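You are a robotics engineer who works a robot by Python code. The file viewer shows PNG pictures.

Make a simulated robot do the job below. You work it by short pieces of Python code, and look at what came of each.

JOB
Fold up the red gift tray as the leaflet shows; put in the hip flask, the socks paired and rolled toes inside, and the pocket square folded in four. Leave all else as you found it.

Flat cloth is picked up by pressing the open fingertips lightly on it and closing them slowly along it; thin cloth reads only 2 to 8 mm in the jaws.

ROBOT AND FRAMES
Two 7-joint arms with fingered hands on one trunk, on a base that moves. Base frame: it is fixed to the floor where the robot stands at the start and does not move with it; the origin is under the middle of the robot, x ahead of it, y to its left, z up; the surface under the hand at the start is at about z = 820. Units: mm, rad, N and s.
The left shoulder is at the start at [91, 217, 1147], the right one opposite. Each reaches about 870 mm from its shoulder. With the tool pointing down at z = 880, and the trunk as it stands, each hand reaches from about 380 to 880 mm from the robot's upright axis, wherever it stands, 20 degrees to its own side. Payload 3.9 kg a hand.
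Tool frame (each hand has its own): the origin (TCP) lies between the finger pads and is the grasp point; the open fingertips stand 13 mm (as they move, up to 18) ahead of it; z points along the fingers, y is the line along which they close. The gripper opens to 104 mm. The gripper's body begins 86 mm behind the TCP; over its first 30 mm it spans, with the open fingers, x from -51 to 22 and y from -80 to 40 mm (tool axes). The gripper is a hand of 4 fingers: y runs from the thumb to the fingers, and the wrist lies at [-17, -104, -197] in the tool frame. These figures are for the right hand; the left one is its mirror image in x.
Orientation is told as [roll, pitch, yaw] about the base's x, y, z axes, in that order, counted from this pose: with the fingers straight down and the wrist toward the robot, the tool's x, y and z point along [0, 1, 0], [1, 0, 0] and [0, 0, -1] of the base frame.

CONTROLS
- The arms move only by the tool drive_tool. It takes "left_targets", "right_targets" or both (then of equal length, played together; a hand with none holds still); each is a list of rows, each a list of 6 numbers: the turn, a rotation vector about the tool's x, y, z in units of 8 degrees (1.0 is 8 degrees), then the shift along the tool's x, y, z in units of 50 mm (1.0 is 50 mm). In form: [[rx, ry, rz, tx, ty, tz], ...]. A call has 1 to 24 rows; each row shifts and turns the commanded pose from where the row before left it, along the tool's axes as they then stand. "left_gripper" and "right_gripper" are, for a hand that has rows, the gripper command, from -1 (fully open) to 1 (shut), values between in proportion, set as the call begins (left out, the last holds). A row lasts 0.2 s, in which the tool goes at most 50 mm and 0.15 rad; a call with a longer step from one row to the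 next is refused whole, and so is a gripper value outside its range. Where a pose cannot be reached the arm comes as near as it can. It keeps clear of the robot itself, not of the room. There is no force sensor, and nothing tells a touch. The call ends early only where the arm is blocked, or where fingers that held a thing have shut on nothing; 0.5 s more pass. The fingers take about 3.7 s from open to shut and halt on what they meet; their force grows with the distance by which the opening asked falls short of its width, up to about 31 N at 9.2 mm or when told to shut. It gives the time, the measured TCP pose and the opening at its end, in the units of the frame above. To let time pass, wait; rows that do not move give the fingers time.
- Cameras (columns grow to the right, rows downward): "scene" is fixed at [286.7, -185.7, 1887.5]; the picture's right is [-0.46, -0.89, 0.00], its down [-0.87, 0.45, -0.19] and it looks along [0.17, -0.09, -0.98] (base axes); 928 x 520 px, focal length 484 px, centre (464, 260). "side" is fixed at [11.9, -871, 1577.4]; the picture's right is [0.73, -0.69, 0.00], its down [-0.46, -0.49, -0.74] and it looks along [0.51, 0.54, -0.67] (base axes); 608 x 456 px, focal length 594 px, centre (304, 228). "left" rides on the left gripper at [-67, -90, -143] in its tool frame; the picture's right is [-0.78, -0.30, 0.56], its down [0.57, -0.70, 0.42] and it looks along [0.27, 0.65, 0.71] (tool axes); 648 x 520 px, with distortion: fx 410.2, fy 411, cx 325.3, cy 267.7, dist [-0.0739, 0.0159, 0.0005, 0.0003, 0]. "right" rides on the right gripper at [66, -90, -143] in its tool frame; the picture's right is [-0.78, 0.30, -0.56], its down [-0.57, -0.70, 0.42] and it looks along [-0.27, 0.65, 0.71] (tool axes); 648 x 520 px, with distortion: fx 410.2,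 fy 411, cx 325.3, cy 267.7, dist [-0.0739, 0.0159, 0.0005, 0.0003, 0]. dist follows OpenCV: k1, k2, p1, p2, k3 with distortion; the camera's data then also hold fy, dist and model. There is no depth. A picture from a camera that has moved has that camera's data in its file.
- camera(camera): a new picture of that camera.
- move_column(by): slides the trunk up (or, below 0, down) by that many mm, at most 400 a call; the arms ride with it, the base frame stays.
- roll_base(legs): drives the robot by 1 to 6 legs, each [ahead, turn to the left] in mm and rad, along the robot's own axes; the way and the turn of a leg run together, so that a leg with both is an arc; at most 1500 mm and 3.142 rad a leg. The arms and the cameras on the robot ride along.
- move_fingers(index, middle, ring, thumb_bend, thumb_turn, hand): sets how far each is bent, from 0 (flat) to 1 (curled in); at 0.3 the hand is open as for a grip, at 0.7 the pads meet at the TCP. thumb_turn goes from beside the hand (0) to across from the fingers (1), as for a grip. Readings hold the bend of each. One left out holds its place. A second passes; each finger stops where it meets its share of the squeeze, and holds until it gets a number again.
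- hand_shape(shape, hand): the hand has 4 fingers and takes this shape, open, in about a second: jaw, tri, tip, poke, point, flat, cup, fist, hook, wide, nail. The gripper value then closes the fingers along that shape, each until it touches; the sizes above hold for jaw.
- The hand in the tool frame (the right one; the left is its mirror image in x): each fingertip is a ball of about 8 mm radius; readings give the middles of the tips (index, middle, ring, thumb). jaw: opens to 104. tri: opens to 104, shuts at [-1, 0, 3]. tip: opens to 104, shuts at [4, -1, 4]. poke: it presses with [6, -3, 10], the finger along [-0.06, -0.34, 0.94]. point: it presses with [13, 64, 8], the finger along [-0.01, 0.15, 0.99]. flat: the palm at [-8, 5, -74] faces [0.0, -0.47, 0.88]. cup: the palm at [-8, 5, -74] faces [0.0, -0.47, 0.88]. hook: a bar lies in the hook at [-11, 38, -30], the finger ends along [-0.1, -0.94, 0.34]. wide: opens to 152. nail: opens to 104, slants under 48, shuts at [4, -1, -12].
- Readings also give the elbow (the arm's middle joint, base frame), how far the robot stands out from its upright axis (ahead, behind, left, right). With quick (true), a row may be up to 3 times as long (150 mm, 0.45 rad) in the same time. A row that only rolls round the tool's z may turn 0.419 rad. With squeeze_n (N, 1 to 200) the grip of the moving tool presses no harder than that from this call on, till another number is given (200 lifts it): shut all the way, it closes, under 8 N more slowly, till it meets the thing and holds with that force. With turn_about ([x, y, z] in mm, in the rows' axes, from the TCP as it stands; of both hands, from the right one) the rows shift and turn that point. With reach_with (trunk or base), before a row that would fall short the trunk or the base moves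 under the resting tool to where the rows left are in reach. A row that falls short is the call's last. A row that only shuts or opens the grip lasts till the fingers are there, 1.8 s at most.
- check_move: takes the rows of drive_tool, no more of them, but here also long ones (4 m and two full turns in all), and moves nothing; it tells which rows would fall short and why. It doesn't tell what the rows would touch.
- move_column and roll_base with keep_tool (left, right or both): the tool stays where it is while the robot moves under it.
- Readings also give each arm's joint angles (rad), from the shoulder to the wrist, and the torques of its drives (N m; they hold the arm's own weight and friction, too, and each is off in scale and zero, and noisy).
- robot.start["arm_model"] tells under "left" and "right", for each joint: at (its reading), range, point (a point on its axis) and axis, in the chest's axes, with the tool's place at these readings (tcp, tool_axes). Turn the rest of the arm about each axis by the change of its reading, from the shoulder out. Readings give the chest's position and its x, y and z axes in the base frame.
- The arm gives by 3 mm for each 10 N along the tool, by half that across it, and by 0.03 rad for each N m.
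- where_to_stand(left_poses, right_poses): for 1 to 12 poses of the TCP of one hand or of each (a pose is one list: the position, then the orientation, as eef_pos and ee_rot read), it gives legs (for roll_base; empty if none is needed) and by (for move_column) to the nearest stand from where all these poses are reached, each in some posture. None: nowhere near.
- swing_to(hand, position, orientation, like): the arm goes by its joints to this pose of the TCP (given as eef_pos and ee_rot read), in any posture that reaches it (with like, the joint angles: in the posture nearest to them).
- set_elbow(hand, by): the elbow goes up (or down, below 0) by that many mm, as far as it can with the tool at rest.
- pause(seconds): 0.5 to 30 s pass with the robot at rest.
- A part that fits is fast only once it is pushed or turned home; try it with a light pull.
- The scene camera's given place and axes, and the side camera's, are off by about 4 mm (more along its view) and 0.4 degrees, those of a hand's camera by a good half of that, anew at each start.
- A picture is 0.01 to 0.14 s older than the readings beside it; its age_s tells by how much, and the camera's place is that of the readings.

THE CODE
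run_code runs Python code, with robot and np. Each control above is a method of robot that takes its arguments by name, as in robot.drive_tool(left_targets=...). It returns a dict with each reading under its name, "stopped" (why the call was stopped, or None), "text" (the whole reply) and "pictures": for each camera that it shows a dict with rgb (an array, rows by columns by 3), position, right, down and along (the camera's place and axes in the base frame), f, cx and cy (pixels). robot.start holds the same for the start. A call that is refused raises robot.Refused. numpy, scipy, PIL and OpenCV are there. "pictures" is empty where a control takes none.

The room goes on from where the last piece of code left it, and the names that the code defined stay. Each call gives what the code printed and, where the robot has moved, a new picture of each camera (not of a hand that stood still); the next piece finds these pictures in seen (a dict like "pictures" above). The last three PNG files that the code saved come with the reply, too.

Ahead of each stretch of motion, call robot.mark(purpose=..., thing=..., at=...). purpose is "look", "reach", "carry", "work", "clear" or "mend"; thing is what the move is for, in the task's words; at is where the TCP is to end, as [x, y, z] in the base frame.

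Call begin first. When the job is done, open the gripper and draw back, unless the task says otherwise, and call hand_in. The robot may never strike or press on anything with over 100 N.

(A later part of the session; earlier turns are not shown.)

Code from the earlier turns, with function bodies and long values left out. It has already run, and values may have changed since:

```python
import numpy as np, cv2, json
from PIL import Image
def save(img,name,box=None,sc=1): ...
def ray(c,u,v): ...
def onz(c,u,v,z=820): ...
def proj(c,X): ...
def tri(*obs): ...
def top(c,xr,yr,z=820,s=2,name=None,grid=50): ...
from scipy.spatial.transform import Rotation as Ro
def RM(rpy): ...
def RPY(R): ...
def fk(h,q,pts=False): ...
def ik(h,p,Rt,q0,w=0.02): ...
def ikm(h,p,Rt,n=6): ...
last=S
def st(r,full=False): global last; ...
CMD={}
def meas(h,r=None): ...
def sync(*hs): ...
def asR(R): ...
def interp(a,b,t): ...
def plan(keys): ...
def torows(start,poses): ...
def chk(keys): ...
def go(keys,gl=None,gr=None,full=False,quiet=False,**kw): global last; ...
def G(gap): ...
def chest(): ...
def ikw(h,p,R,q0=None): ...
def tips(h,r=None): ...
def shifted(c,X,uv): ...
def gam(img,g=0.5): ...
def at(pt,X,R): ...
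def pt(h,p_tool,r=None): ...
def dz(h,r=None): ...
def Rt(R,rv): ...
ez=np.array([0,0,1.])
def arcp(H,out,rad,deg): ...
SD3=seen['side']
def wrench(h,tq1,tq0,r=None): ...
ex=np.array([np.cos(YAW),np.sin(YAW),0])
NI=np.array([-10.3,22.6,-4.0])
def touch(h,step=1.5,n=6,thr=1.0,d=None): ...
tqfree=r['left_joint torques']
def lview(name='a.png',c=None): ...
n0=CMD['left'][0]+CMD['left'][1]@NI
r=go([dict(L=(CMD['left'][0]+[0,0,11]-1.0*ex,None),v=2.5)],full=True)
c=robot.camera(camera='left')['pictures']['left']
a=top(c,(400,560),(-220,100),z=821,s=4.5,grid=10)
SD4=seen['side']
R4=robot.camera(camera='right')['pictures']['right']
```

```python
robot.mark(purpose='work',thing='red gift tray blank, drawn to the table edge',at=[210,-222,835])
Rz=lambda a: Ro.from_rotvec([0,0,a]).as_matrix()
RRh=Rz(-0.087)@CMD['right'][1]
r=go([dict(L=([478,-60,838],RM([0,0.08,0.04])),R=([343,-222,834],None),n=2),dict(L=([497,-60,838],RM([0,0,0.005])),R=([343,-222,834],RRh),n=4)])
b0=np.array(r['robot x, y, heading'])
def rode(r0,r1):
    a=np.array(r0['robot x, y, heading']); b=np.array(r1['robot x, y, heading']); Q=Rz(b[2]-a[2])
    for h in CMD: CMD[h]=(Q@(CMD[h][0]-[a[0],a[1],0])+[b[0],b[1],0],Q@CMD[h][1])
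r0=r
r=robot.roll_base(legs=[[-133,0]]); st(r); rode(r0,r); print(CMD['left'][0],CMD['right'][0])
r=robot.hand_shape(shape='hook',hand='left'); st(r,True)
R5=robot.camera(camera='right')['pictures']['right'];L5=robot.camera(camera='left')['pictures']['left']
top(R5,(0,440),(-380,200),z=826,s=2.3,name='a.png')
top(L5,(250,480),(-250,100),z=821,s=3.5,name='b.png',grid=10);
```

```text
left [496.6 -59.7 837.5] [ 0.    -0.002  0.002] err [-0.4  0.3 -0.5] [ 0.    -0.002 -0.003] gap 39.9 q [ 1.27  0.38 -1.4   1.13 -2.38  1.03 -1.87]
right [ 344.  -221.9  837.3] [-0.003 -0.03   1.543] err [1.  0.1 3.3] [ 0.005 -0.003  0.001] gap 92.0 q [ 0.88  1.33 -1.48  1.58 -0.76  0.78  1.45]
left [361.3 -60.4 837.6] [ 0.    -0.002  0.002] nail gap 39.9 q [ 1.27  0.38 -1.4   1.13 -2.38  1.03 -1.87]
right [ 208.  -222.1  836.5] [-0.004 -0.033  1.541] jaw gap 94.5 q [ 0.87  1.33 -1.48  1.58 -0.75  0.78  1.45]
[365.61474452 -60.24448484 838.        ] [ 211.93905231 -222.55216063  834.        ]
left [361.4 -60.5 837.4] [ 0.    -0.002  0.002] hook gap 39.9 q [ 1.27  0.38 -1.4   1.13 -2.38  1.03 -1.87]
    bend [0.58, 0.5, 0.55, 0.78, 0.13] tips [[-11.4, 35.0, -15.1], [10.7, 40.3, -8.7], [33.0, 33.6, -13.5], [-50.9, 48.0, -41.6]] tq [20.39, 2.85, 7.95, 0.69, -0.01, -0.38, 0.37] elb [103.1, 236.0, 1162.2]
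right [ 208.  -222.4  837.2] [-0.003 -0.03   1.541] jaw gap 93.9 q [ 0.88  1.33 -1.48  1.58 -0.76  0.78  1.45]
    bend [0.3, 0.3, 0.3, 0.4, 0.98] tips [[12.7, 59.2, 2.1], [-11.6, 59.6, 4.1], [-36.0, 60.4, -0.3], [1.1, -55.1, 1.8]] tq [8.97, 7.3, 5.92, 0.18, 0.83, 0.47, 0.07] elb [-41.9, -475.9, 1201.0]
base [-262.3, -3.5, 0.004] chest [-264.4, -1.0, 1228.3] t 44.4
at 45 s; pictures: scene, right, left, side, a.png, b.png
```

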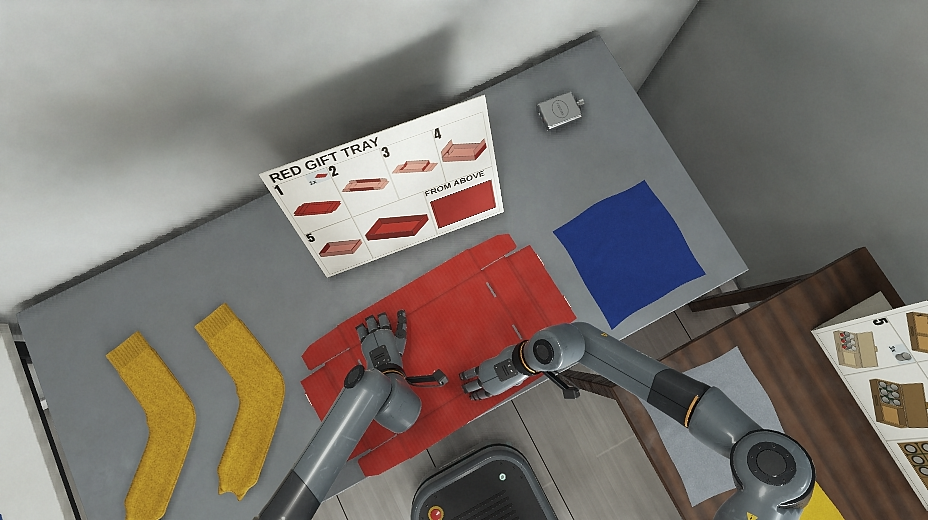

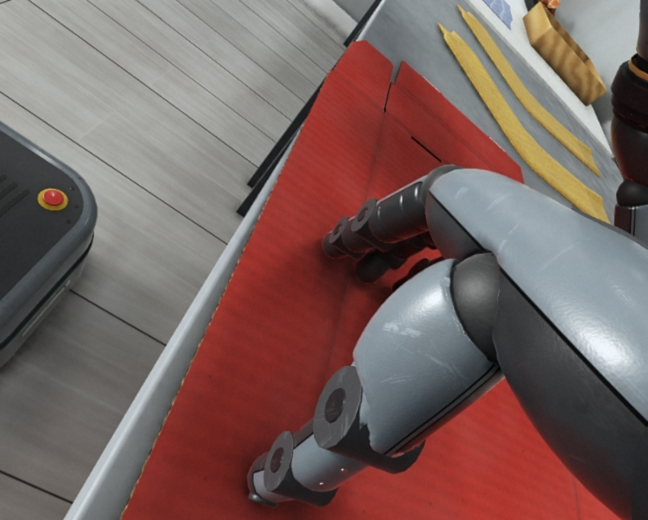

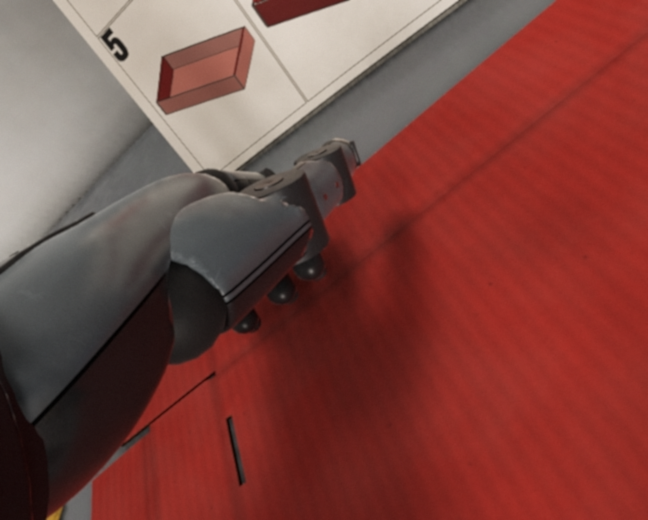

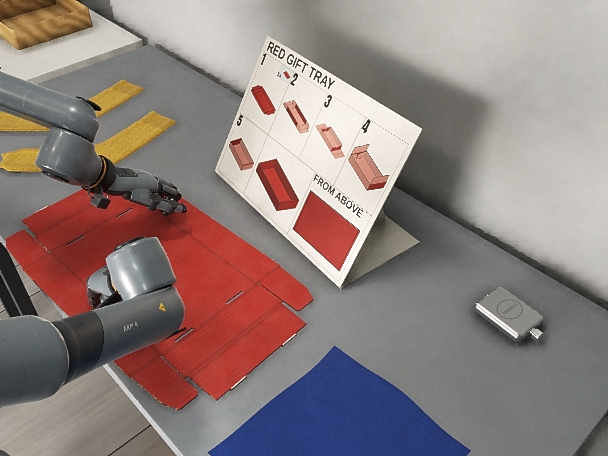

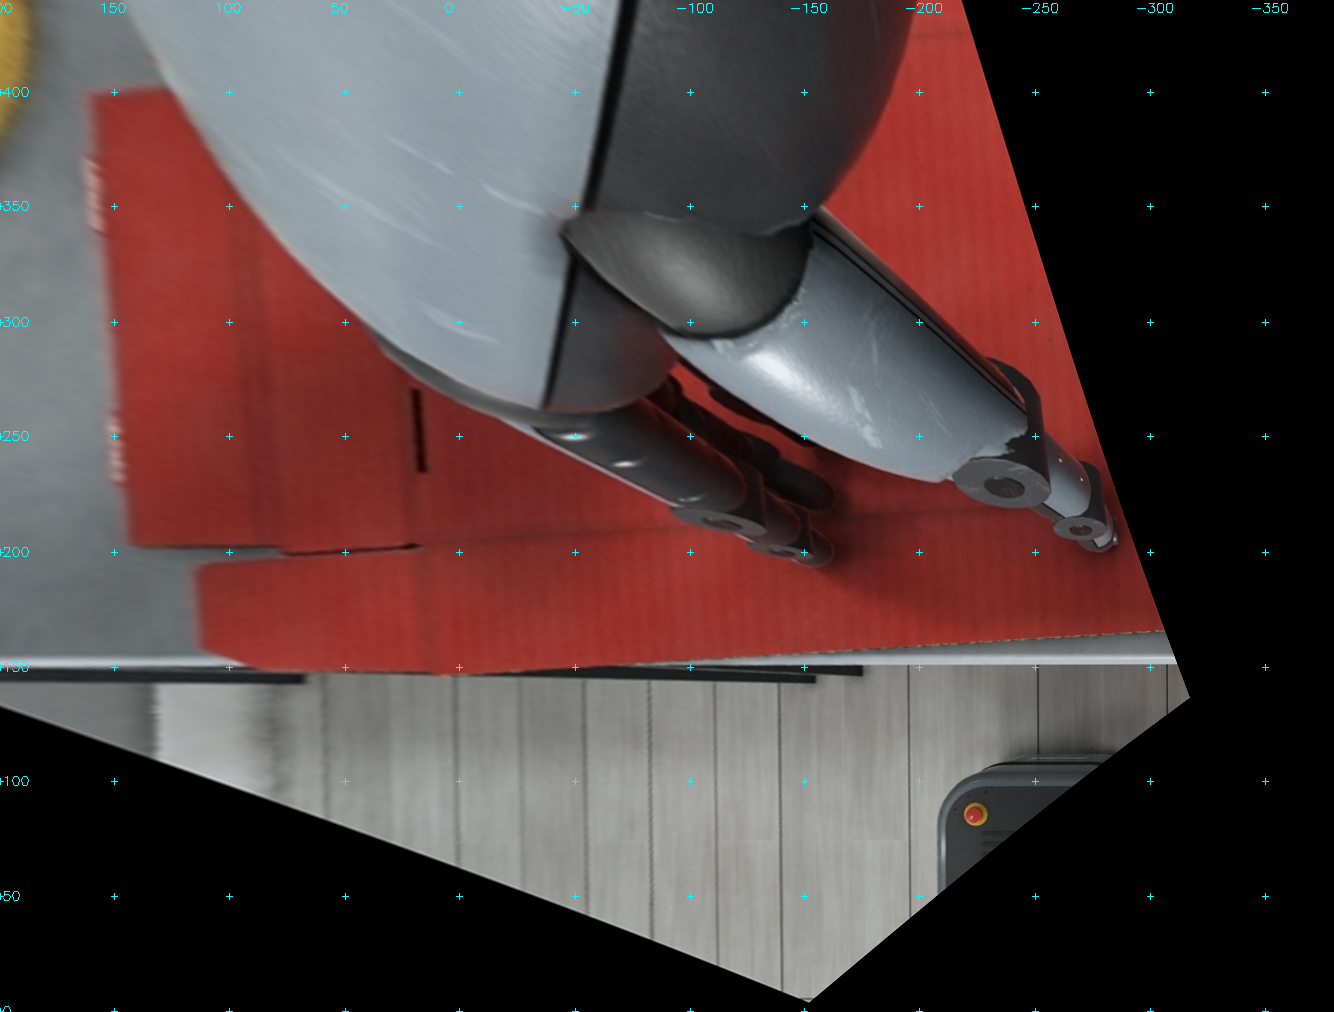

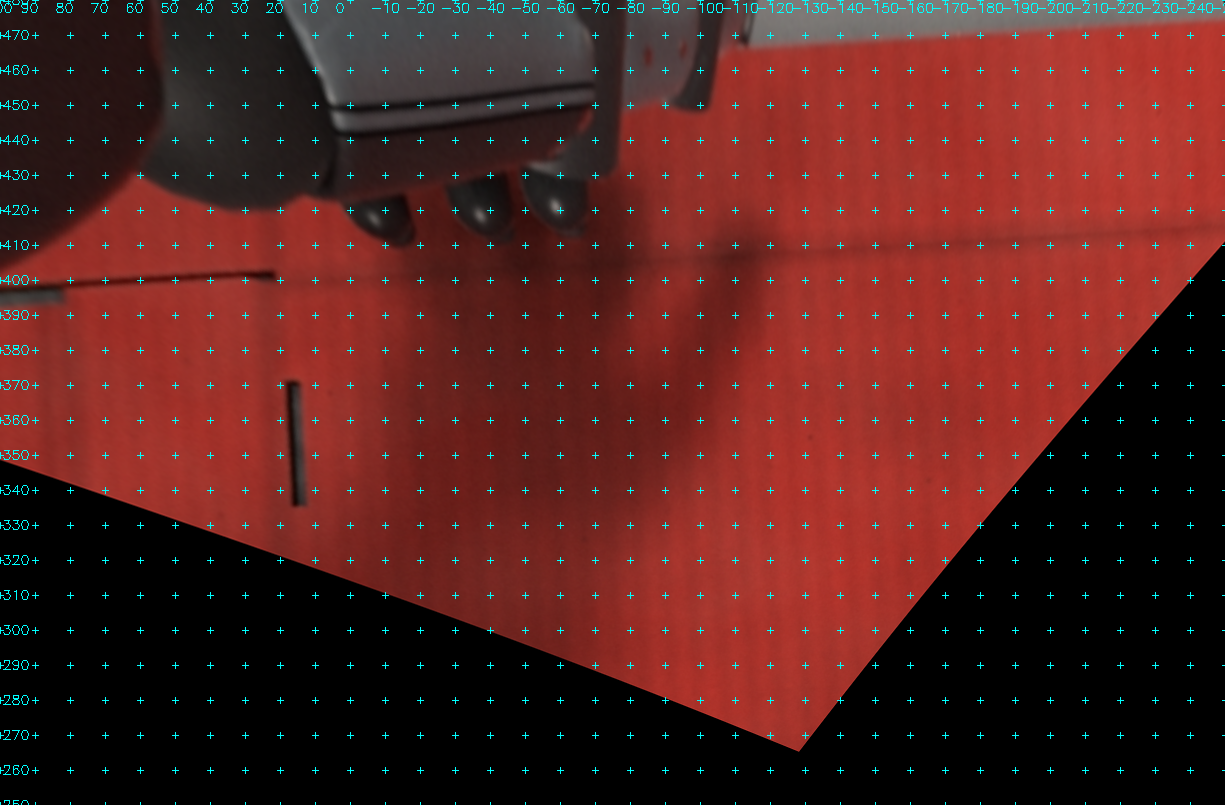

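```python
sync('left'); CMD['left']=(CMD['left'][0],RM([0,0,0.005]))
CMD['right']=(np.array([207.5,-222.3,834.]),CMD['right'][1])
NM=np.array([10.7,36.5,-0.3]); RL0=RM([0,0,0])
robot.mark(purpose='mend',thing='red gift tray blank, far edge',at=[445,-189,819])
keys=[dict(L=([385,-95,842],RL0),R=([205,-222,850],None),n=2),dict(L=at(NM,[482,-178,836],RL0),R=([140,-235,858],None),v=30),dict(L=at(NM,[482,-178,821],RL0),v=5)]
chk(keys); r=go(keys)
r=touch('left',step=2,thr=0.9)
print(pt('left',NM),r['left_fingertips'])
robot.mark(purpose='work',thing='red gift tray blank, drawn to the table edge',at=[372,-189,819])
r=go([dict(L=(CMD['left'][0]-[14,0,0],None),v=5),dict(L=(CMD['left'][0]-[72,0,0],None),v=10)],full=True)
top(robot.camera(camera='scene')['pictures']['scene'],(30,560),(-520,250),z=820,s=2,name='b.png');
```

```text
9 rows; left hand would fall short: row 5, 6, 8 (row 5: joint 4 at its end (1 is at the shoulder); short by 23.0 mm and 0.0 rad; no clear posture reaches the last pose from here; it does with the base 100.0 mm ahead and 0.0 to the left and the trunk moved by -150.0; with reach_with the robot looks for a place from which the rows are in reach)
left fingertips at the last pose, as now bent (base frame): [[479.0, -199.0, 837.0], [483.0, -178.0, 831.0], [477.0, -156.0, 836.0], [493.0, -239.0, 863.0]]
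right fingertips at the last pose, as now bent (base frame): [[130.0, -175.0, 859.0], [153.0, -175.0, 858.0], [177.0, -176.0, 862.0], [137.0, -291.0, 856.0]]
left [ 417.4 -146.4  838.5] [-0.002 -0.002  0.002] err [-28.1  42.3  17.8] [-0.002 -0.002  0.002] gap 39.9 q [ 1.39 -0.23 -1.19  0.1  -2.28  0.78 -2.31]
right [ 156.9 -232.4  857.5] [-0.004 -0.033  1.541] err [16.9  2.6 -0.5] [ 0.008 -0.004 -0.003] gap 104.0 q [ 0.82  1.52 -1.46  1.8  -0.77  0.72  1.45]
0 cmd [ 445.5 -188.7  818.7] meas [ 417.4 -145.9  836.4] err -0.1 df 0.0 F [ 1.3  0.1 -1.2]
1 cmd [ 445.5 -188.7  816.7] meas [ 417.8 -145.3  834.9] err 0.4 df 0.0 F [ 1.7  1.1 -2. ]
2 cmd [ 445.5 -188.7  814.7] meas [ 416.1 -146.   832.3] err -0.2 df 0.0 F [ 1.5  0.8 -2.3]
3 cmd [ 445.5 -188.7  812.7] meas [ 416.3 -145.5  831.2] err 0.7 df 0.0 F [ 1.3  0.8 -2. ]
4 cmd [ 445.5 -188.7  810.7] meas [ 416.1 -145.5  831.1] err 2.6 df 0.0 F [ 0.9  0.6 -2.4]
[ 452.6 -134.9  831.5] [[-10.5, 34.1, -16.5], [11.8, 38.1, -10.2], [32.2, 32.3, -15.7], [-50.9, 48.0, -41.6]]
left [ 343.1 -144.   831.4] [ 0.002 -0.005 -0.002] err [-30.4  44.7  20.7] [ 0.002 -0.005 -0.002] gap 39.9 q [ 1.37  0.11 -1.5   0.89 -2.31  1.02 -1.8 ]
    bend [0.59, 0.52, 0.58, 0.77, 0.13] tips [[-10.5, 34.1, -16.5], [11.8, 38.1, -10.2], [32.2, 32.3, -15.7], [-50.9, 48.0, -41.6]] tq [19.42, 2.05, 6.86, 0.03, 0.11, -0.4, 0.3]
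at 53 s; pictures: scene, right, left, side, b.png
```

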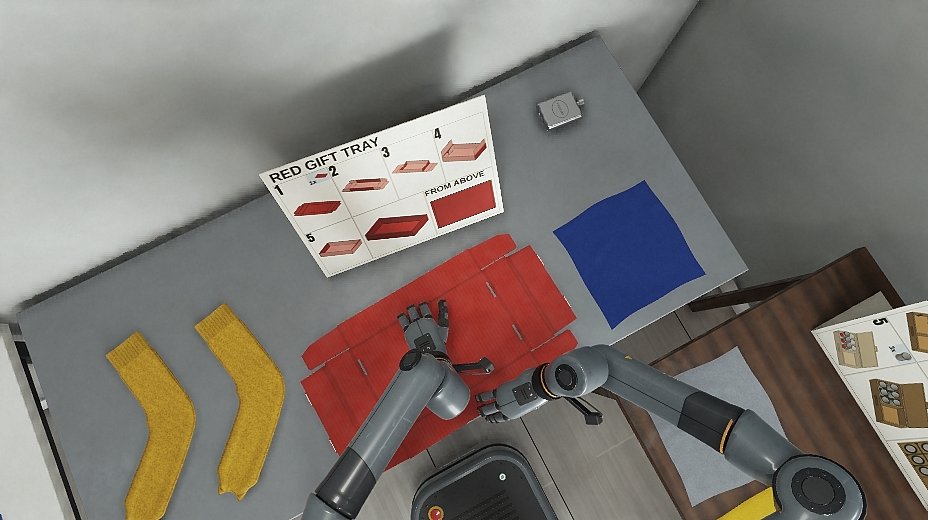

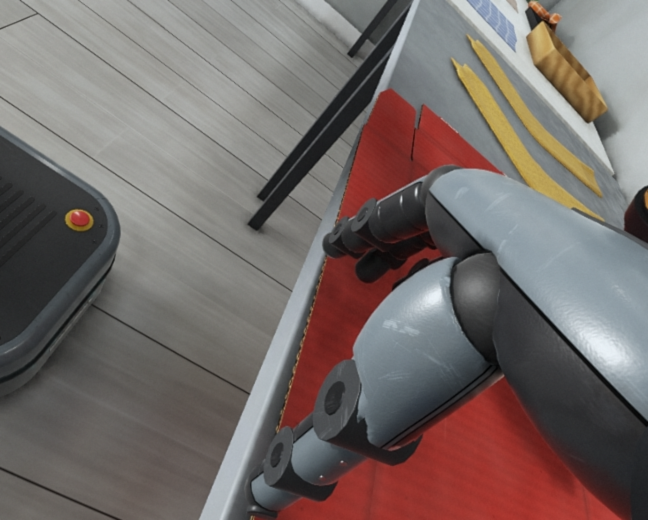

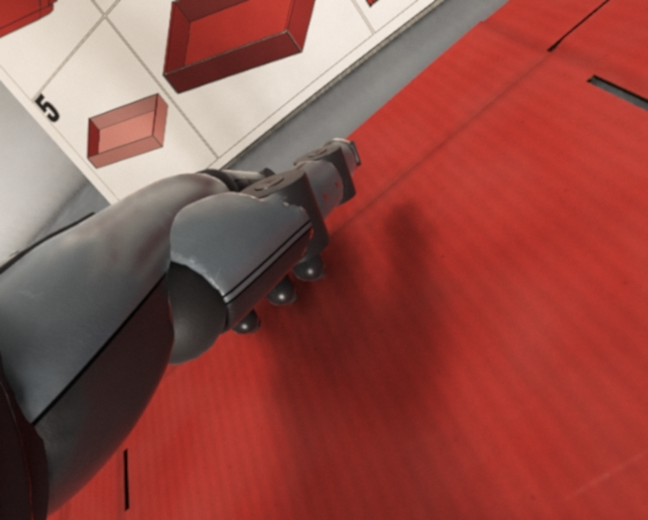

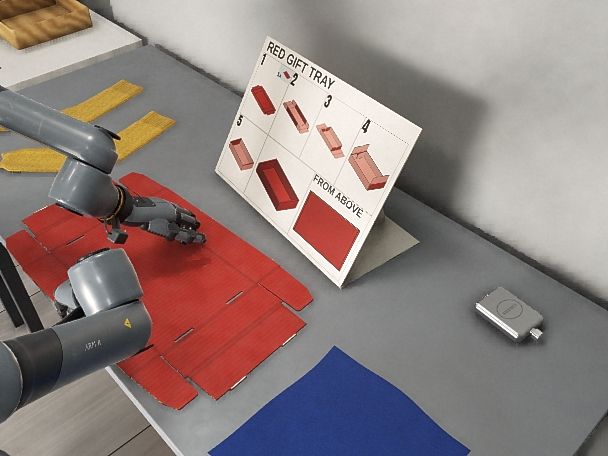

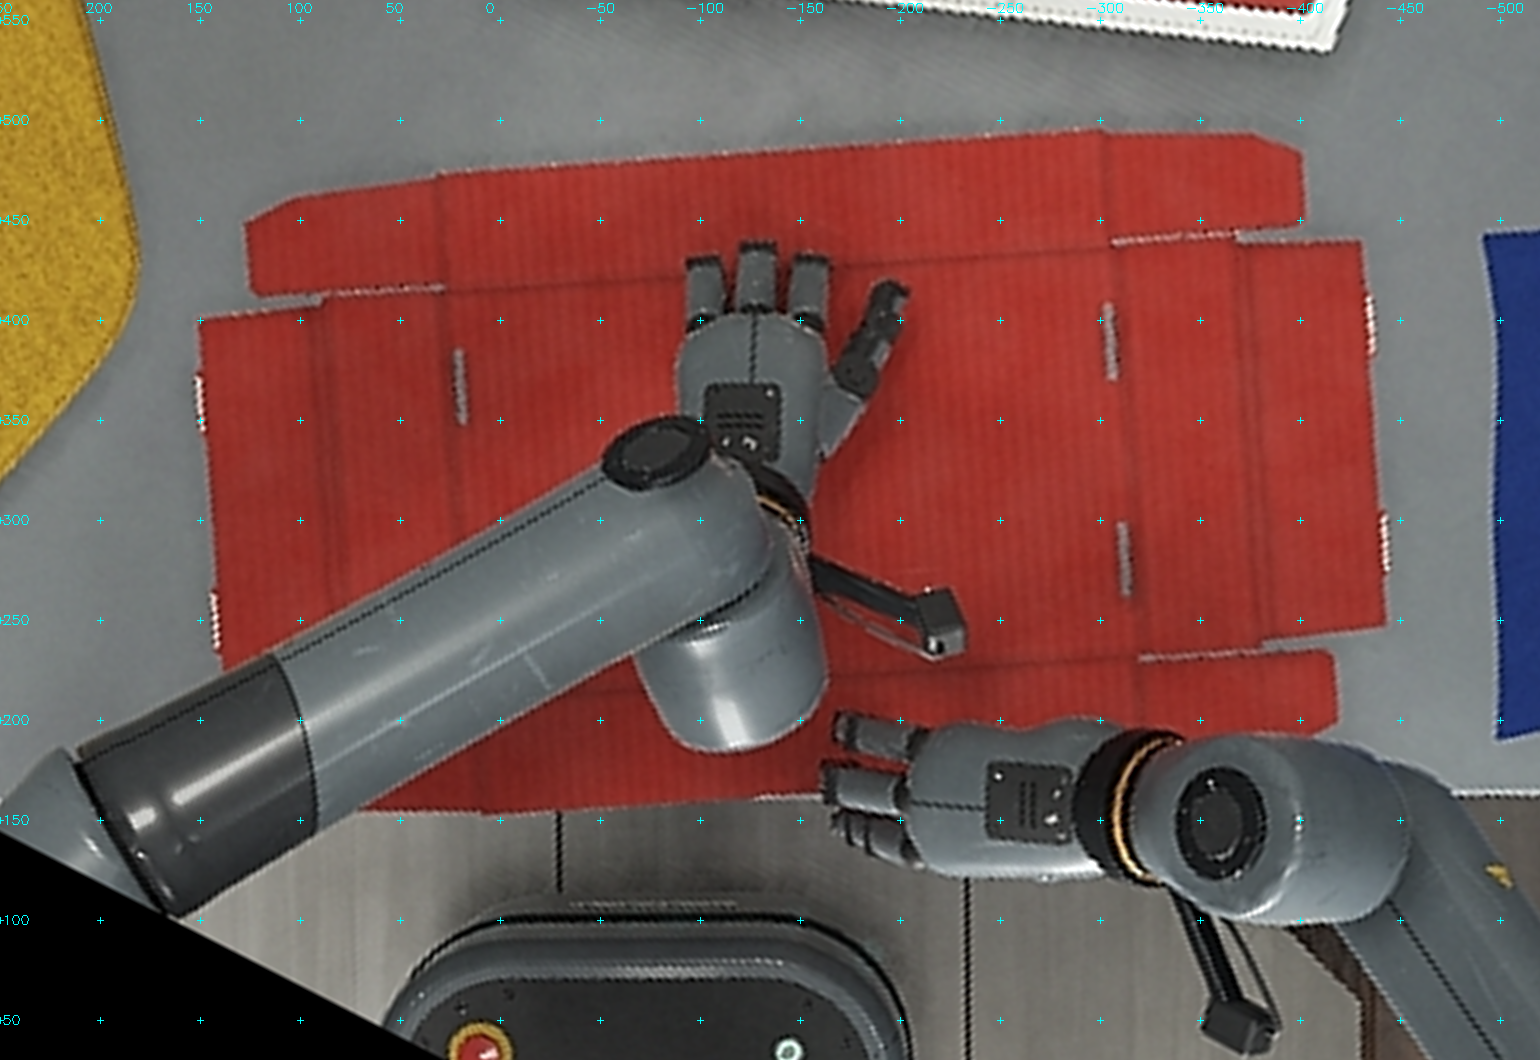

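```python
def chk(keys,show=True):
    po=plan(keys); n=len(next(iter(po.values()))); k=int(np.ceil(n/24))
    idx=list(range(n-1,-1,-k))[::-1]
    r=robot.check_move(**{h+'_targets':torows(CMD[h],[po[h][i] for i in idx]) for h in po})
    ok='every row is in reach' in r['text']
    if show or not ok: print(n,'rows;',r['text'][:700] if not ok else 'ok')
    return ok
def go(keys,gl=None,gr=None,full=False,quiet=False,check=True,tol=12,**kw):
    global last
    if check and not chk(keys,False): raise RuntimeError('out of reach, nothing moved')
    po=plan(keys); n=len(next(iter(po.values()))); nc=int(np.ceil(n/24)); b=np.linspace(0,n,nc+1).round().astype(int)
    for i,j in zip(b[:-1],b[1:]):
        a={h+'_targets':torows(CMD[h],po[h][i:j]) for h in po}
        if i==0:
            if gl is not None: a['left_gripper']=gl
            if gr is not None: a['right_gripper']=gr
            a.update(kw)
        else: a.update({k:v for k,v in kw.items() if k=='reach_with'})
        r=robot.drive_tool(**a); last=r
        for h in po: CMD[h]=po[h][j-1]
        bad=[h for h in po if np.linalg.norm(meas(h)[0]-CMD[h][0])>tol or Ro.from_matrix(meas(h)[1]@CMD[h][1].T).magnitude()>0.08]
        if r.get('stopped') or bad:
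            print('STOPPED:',r['stopped'],bad,r['text'][:400]); print([l for l in r['text'].split('\n') if 'short' in l or 'row' in l]); st(r,True); sync(*po.keys()); raise RuntimeError('move ended early')
    if not quiet:
        for h in po:
            p,R=meas(h); print(h,p,np.round(r[h+'_ee_rot'],3),'err',(p-CMD[h][0]).round(1),Ro.from_matrix(R@CMD[h][1].T).as_rotvec().round(3),'gap',r[h+'_finger_gap'],'q',np.round(r[h+'_joint angles'],2))
            if full: print('    bend',r[h+'_bend'],'tips',r[h+'_fingertips'],'tq',r[h+'_joint torques'])
    return r
sync()
NM=np.array([11.8,34.1,-1.9]); MR=np.array([-11.2,60.1,4.1])
for yw in (0.2,0.5):
    RRp=Rt([0,0,yw],[0.12,0,0])
    print((RRp@np.array(last['right_fingertips']).T).T.round(1))
    keys=[dict(L=at(NM,[420,-40,838],RL0),R=([230,-262,862],Rt([0,0,1.1],[0.05,0,0]))),dict(L=at(NM,[474,-20,834],RL0),R=at(MR,[503,-280,848],RRp)),dict(L=at(NM,[474,-20,821],RL0),R=at(MR,[503,-280,835],RRp),v=5),dict(L=at(NM,[360,-20,819],RL0),R=at(MR,[370,-280,833],RRp),v=15)]
    chk(keys)
```

```text
[[ 54.8  24.1  -9.2]
 [ 59.8   0.3 -11.2]
 [ 66.  -23.4  -6.9]
 [-58.1 -12.1   6.6]]
23 rows; ok
[[ 45.3  39.2  -9.2]
 [ 57.1  18.  -11.2]
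 [ 69.9  -2.8  -6.9]
 [-51.9 -28.7   6.6]]
22 rows; ok
at 53 s; pictures: scene, side
```

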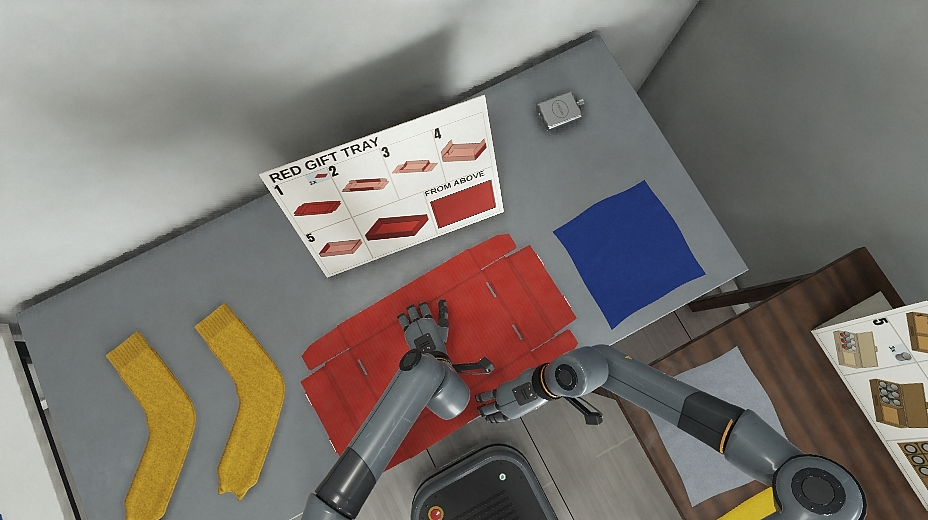

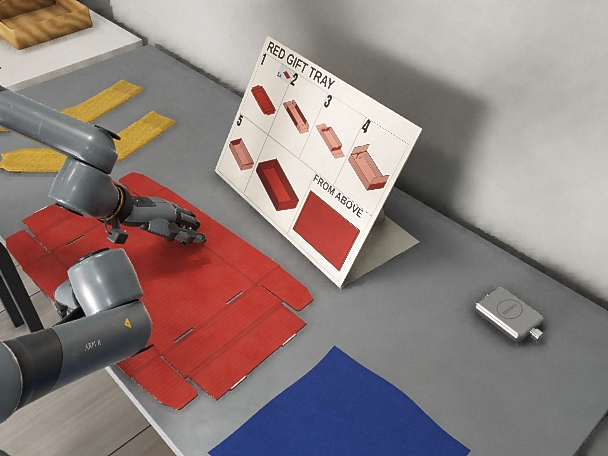

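```python
RRp=Rt(Rt([0,0,0.5],[0.12,0,0]),[0,0.06,0]); print((RRp@np.array(last['right_fingertips']).T).T.round(1))
robot.mark(purpose='reach',thing='far edge of the red gift tray blank',at=[446,-298,846])
keys=[dict(L=at(NM,[420,-40,838],RL0),R=([230,-262,862],Rt([0,0,1.1],[0.05,0,0]))),dict(L=at(NM,[476,-20,834],RL0),R=at(MR,[504,-280,848],RRp)),dict(L=at(NM,[476,-20,821.5],RL0),R=at(MR,[504,-280,836],RRp),v=5)]
r=go(keys,full=True)
def touch2(step=1.5,n=6,thr=1.0,hs=('left','right')):
    e0={h:dz(h) for h in hs}; f0={h:np.array(last[h+'_fingertips']) for h in hs}; todo=list(hs)
    for k in range(n):
        r=go([{h[0].upper():(CMD[h][0]-step*ez,None) for h in todo}],quiet=True)
        for h in list(todo):
            e=dz(h)-e0[h]; df=np.abs(np.array(r[h+'_fingertips'])-f0[h]).max()
            print(k,h,'cmd z %.1f meas %.1f err %.1f df %.1f'%(CMD[h][0][2],meas(h)[0][2],e,df))
            if e+df>thr: todo.remove(h)
        if not todo: break
    return r
r=touch2(step=2,n=4,thr=0.9)
print(pt('left',NM),tips('right'))
```

```text
[[ 45.3  39.3  -8.4]
 [ 56.9  18.1 -11.9]
 [ 69.7  -2.9  -9.1]
 [-52.  -28.7   6.5]]
left [442.1 -32.3 818.5] [-0.007 -0.002 -0.003] err [ 0.2 -0.5 -1.1] [-0.007 -0.002 -0.003] gap 39.9 q [ 1.3   0.22 -1.46  0.62 -2.14  0.77 -2.2 ]
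    bend [0.59, 0.52, 0.58, 0.77, 0.13] tips [[-10.5, 34.1, -16.5], [11.8, 38.1, -10.2], [32.2, 32.3, -15.7], [-50.9, 48.0, -41.6]] tq [22.02, 3.67, 5.45, 0.18, 0.21, -0.59, 0.37]
right [ 447.3 -298.6  847.9] [0.061 0.122 0.497] err [ 0.4  0.1 -0. ] [-0.     0.002 -0.003] gap 104.0 q [ 1.15  0.83 -1.62  0.6  -0.75  0.74  2.31]
    bend [0.3, 0.3, 0.3, 0.3, 0.97] tips [[12.7, 59.2, 2.1], [-11.6, 59.6, 4.1], [-36.0, 60.4, -0.3], [-0.3, -59.7, 0.6]] tq [14.48, 7.95, 4.5, -2.4, 1.03, -0.42, 0.14]
0 left cmd z 817.6 meas 816.8 err 0.3 df 0.0
0 right cmd z 845.9 meas 846.0 err 0.1 df 0.0
1 left cmd z 815.6 meas 816.2 err 1.7 df 0.0
1 right cmd z 843.9 meas 845.3 err 1.4 df 0.0
[476.7 -20.7 818.1] [[ 492.2 -259.2  837. ]
 [ 503.7 -280.4  833.5]
 [ 516.5 -301.5  836.2]
 [ 394.8 -326.9  851.8]]
at 58 s; pictures: scene, right, left, side
```

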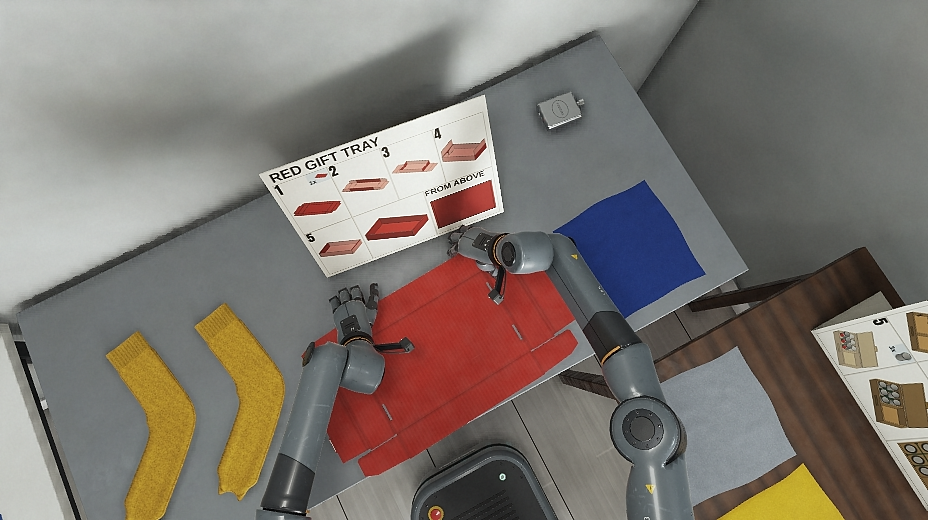

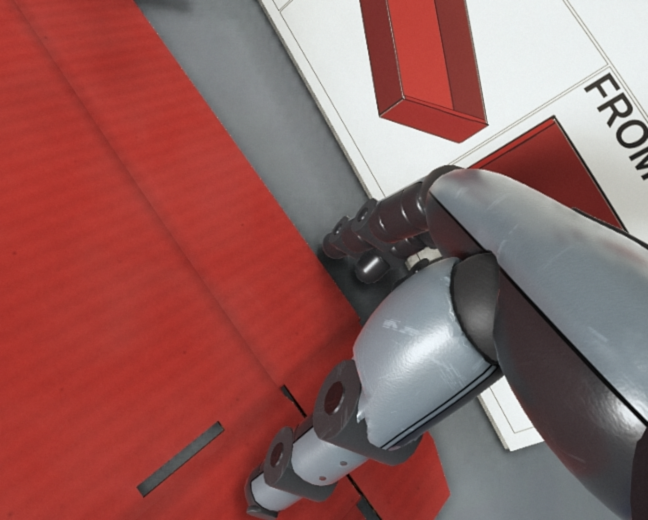

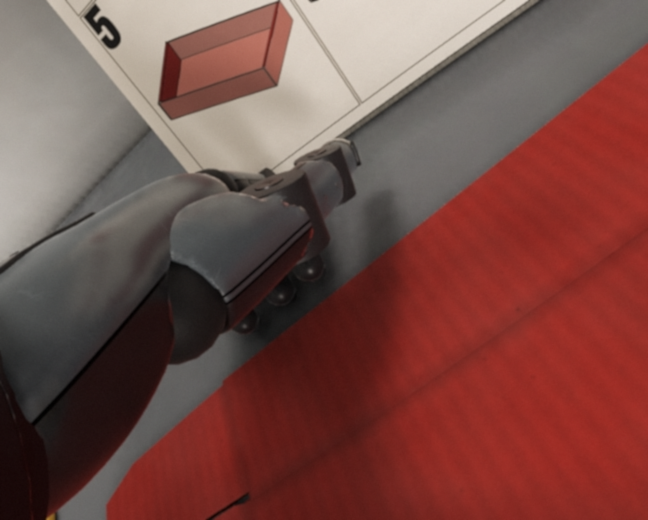

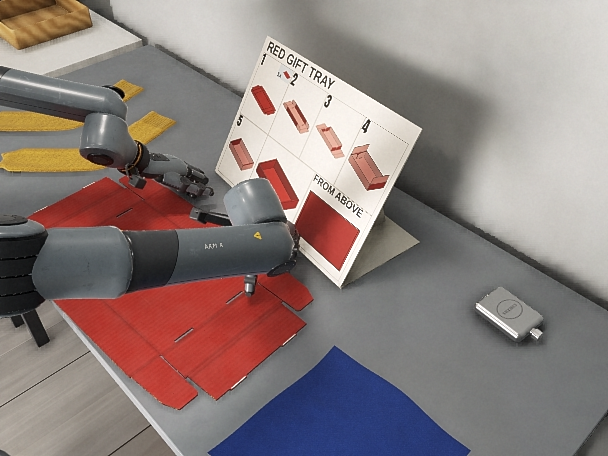

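```python
robot.mark(purpose='work',thing='red gift tray blank, drawn to the table edge',at=[323,-298,844])
pl,pr=CMD['left'][0].copy(),CMD['right'][0].copy()
r=go([dict(L=(pl-[12,0,-0.3],None),R=(pr-[18,0,-0.3],None),v=6),dict(L=(pl-[105,0,-0.5],None),R=(pr-[118,0,-0.5],None),v=12),dict(L=(pl-[111,0,-0.5],None),R=(pr-[125,0,-0.5],None),v=4)],full=True)
def cam(n): return robot.camera(camera=n)['pictures'][n]
top(cam('scene'),(30,560),(-520,250),z=820,s=2,name='b.png')
Image.fromarray(np.hstack([top(cam('left'),(200,440),(-200,60),z=820,s=3),top(cam('right'),(200,440),(-360,-100),z=826,s=3)])).save('a.png')
```

```text
left [332.  -32.7 816.9] [-0.002 -0.002 -0.002] err [ 1.1 -0.9  0.8] [-0.002 -0.002 -0.002] gap 39.9 q [ 1.31  0.48 -1.56  1.29 -2.37  0.99 -1.72]
    bend [0.59, 0.52, 0.58, 0.77, 0.13] tips [[-10.5, 34.1, -16.5], [11.8, 38.1, -10.2], [32.2, 32.3, -15.7], [-50.9, 48.0, -41.6]] tq [16.98, 2.19, 6.33, 0.36, 0.63, -0.05, 0.28]
right [ 321.6 -299.1  845. ] [0.059 0.12  0.497] err [-0.3 -0.4  0.6] [-0.001 -0.    -0.003] gap 103.7 q [ 1.14  1.3  -1.72  1.37 -0.98  0.46  2.6 ]
    bend [0.3, 0.3, 0.3, 0.3, 0.97] tips [[12.7, 59.2, 2.1], [-10.9, 58.2, 3.6], [-36.0, 60.4, -0.3], [-0.3, -59.7, 0.6]] tq [10.97, 6.95, 6.25, -1.46, 0.82, -0.19, 0.03]
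at 61 s; pictures: scene, right, left, side, b.png, a.png
```

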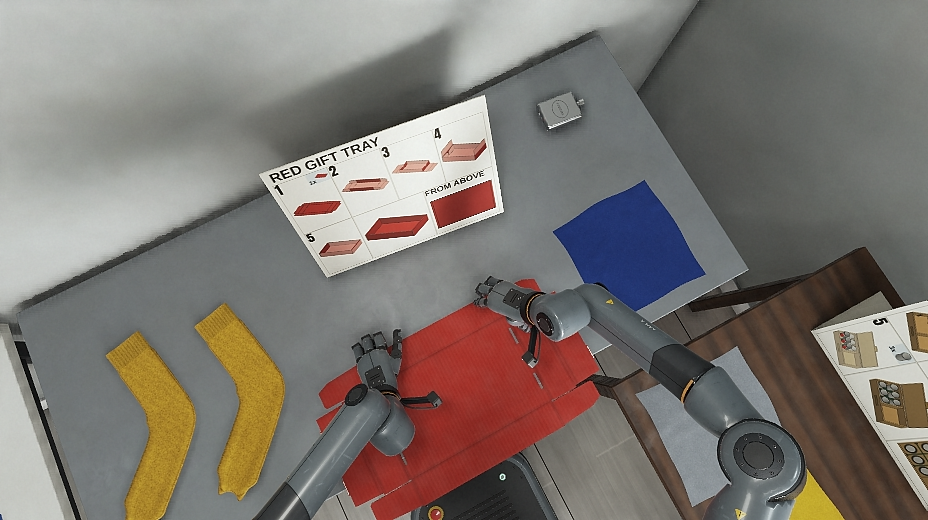

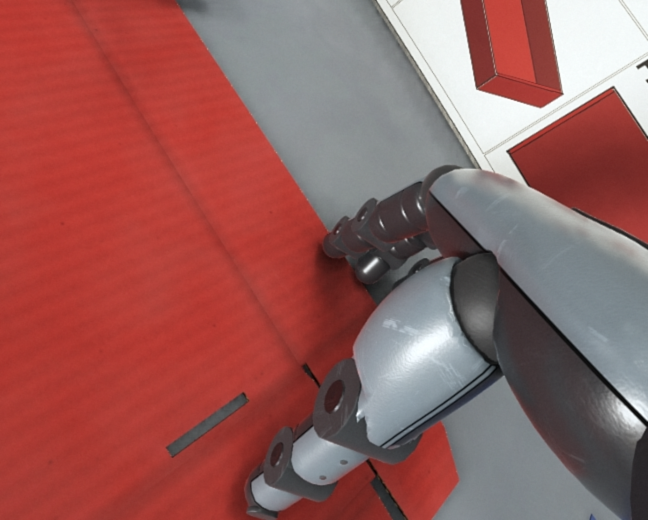

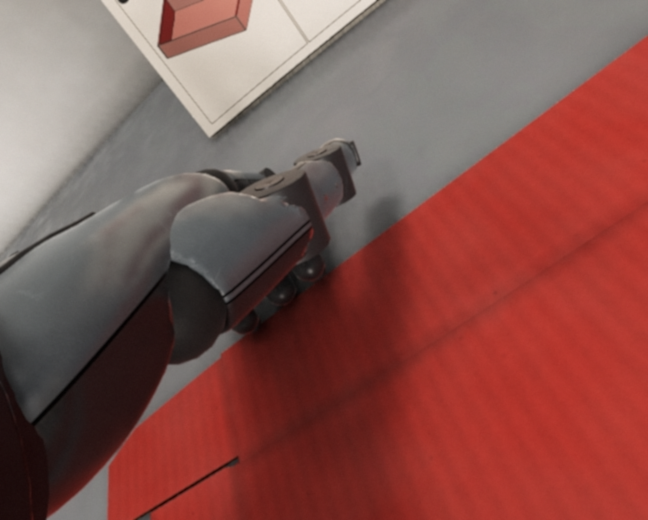

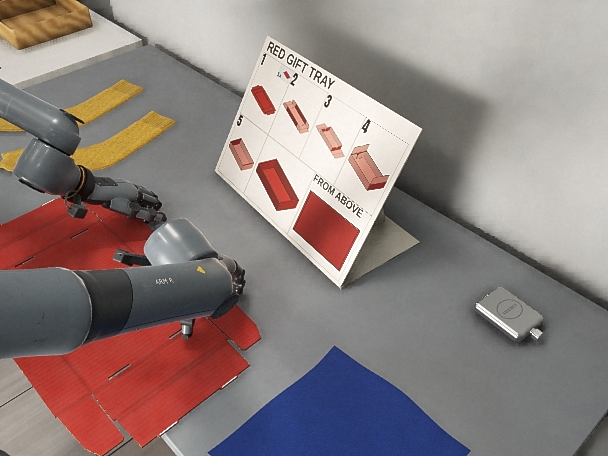

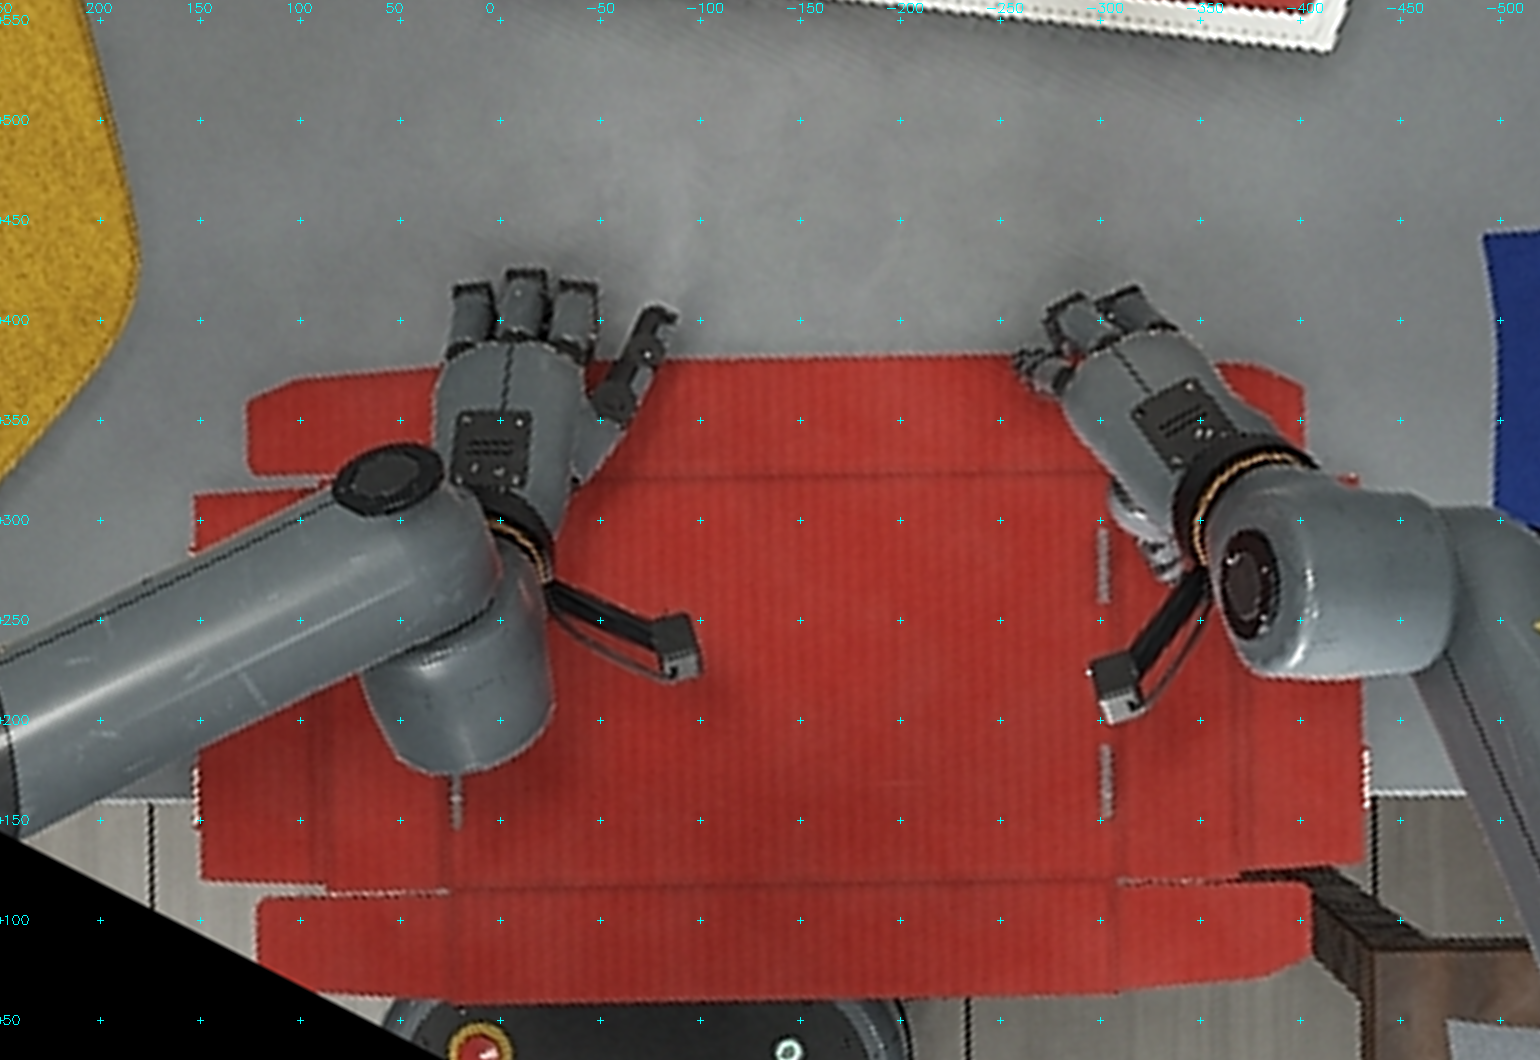

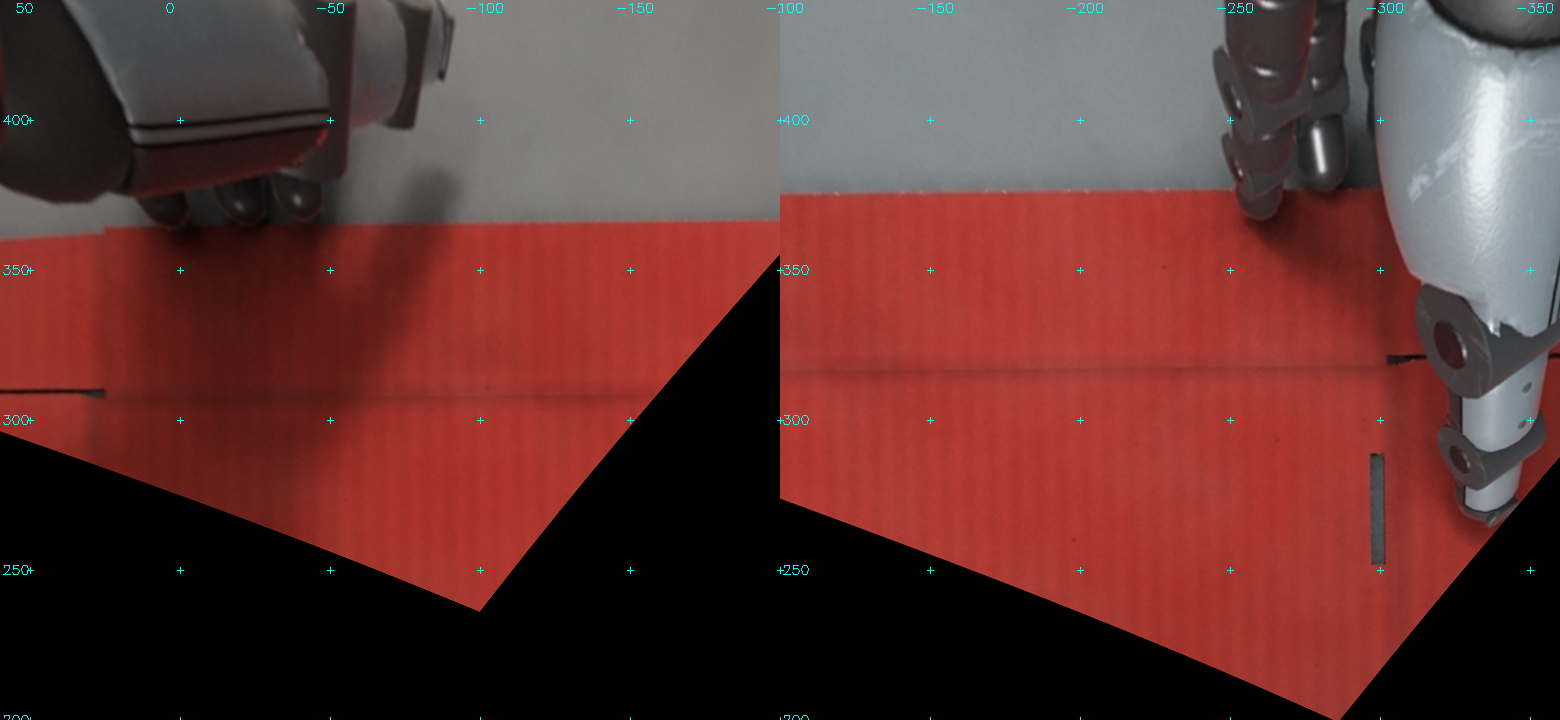

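```python
MR=np.array([-11.2,60.1,4.1])
RRs=Rt(Rt([0,0,np.pi/2],[0.03,0,0]),[0,-0.10,0]); print((RRs@np.array(last['right_fingertips']).T).T.round(1))
```

```text
[[-12.4  59.1  -5.1]
 [ 11.2  58.1  -4.2]
 [ 35.8  60.5   2.1]
 [  0.4 -59.7   1.2]]
at 61 s; pictures: none, as the robot has not moved
```

```python
RRs=Rt(Rt([0,0,np.pi/2],[0.03,0,0]),[0,-0.06,0])
robot.mark(purpose='reach',thing='overhanging floor of the red gift tray',at=[113,-223,837])
pl=CMD['left'][0].copy()
keys=[dict(L=(pl+[8,0,2],None),R=(CMD['right'][0]+[2,0,14],None),n=1),dict(L=([348,-32,817.5],None),R=at(MR,[150,-168,856],RRs)),dict(R=at(MR,[124,-165,842],RRs),v=15),dict(R=at(MR,[124,-165,832.3],RRs),v=3)]
r=go(keys,full=True); print(tips('right'))
Lc=cam('left')
Image.fromarray(np.hstack([top(Lc,(200,440),(-200,60),z=820,s=3),top(cam('right'),(0,240),(-260,0),z=826,s=3)])).save('a.png')
```

```text
left [348.  -32.1 816.7] [-0.002  0.004 -0.003] err [ 0.  -0.1 -0.8] [-0.002  0.004 -0.003] gap 39.9 q [ 1.31  0.45 -1.55  1.22 -2.34  0.95 -1.78]
    bend [0.59, 0.53, 0.58, 0.77, 0.13] tips [[-10.5, 34.1, -16.5], [10.4, 37.0, -10.5], [32.2, 32.3, -15.7], [-50.9, 48.0, -41.6]] tq [19.99, 3.21, 7.83, 0.24, -0.03, -0.24, 0.38]
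right [ 113.4 -225.1  838. ] [-0.06   0.028  1.568] err [ 0.8 -0.1  0.5] [ 0.002 -0.    -0.003] gap 104.0 q [ 0.8   1.58 -1.54  1.96 -0.9   0.57  1.48]
    bend [0.3, 0.3, 0.3, 0.3, 0.97] tips [[12.7, 59.2, 2.1], [-11.3, 60.5, 3.5], [-36.0, 60.4, -0.3], [-0.3, -59.7, 0.6]] tq [6.47, 7.94, 5.31, 1.19, 0.74, 0.19, 0.01]
[[ 101.  -166.   833.5]
 [ 125.1 -164.7  833.5]
 [ 149.5 -164.8  838.8]
 [ 113.6 -284.8  839.1]]
at 65 s; pictures: scene, right, left, side, a.png
```

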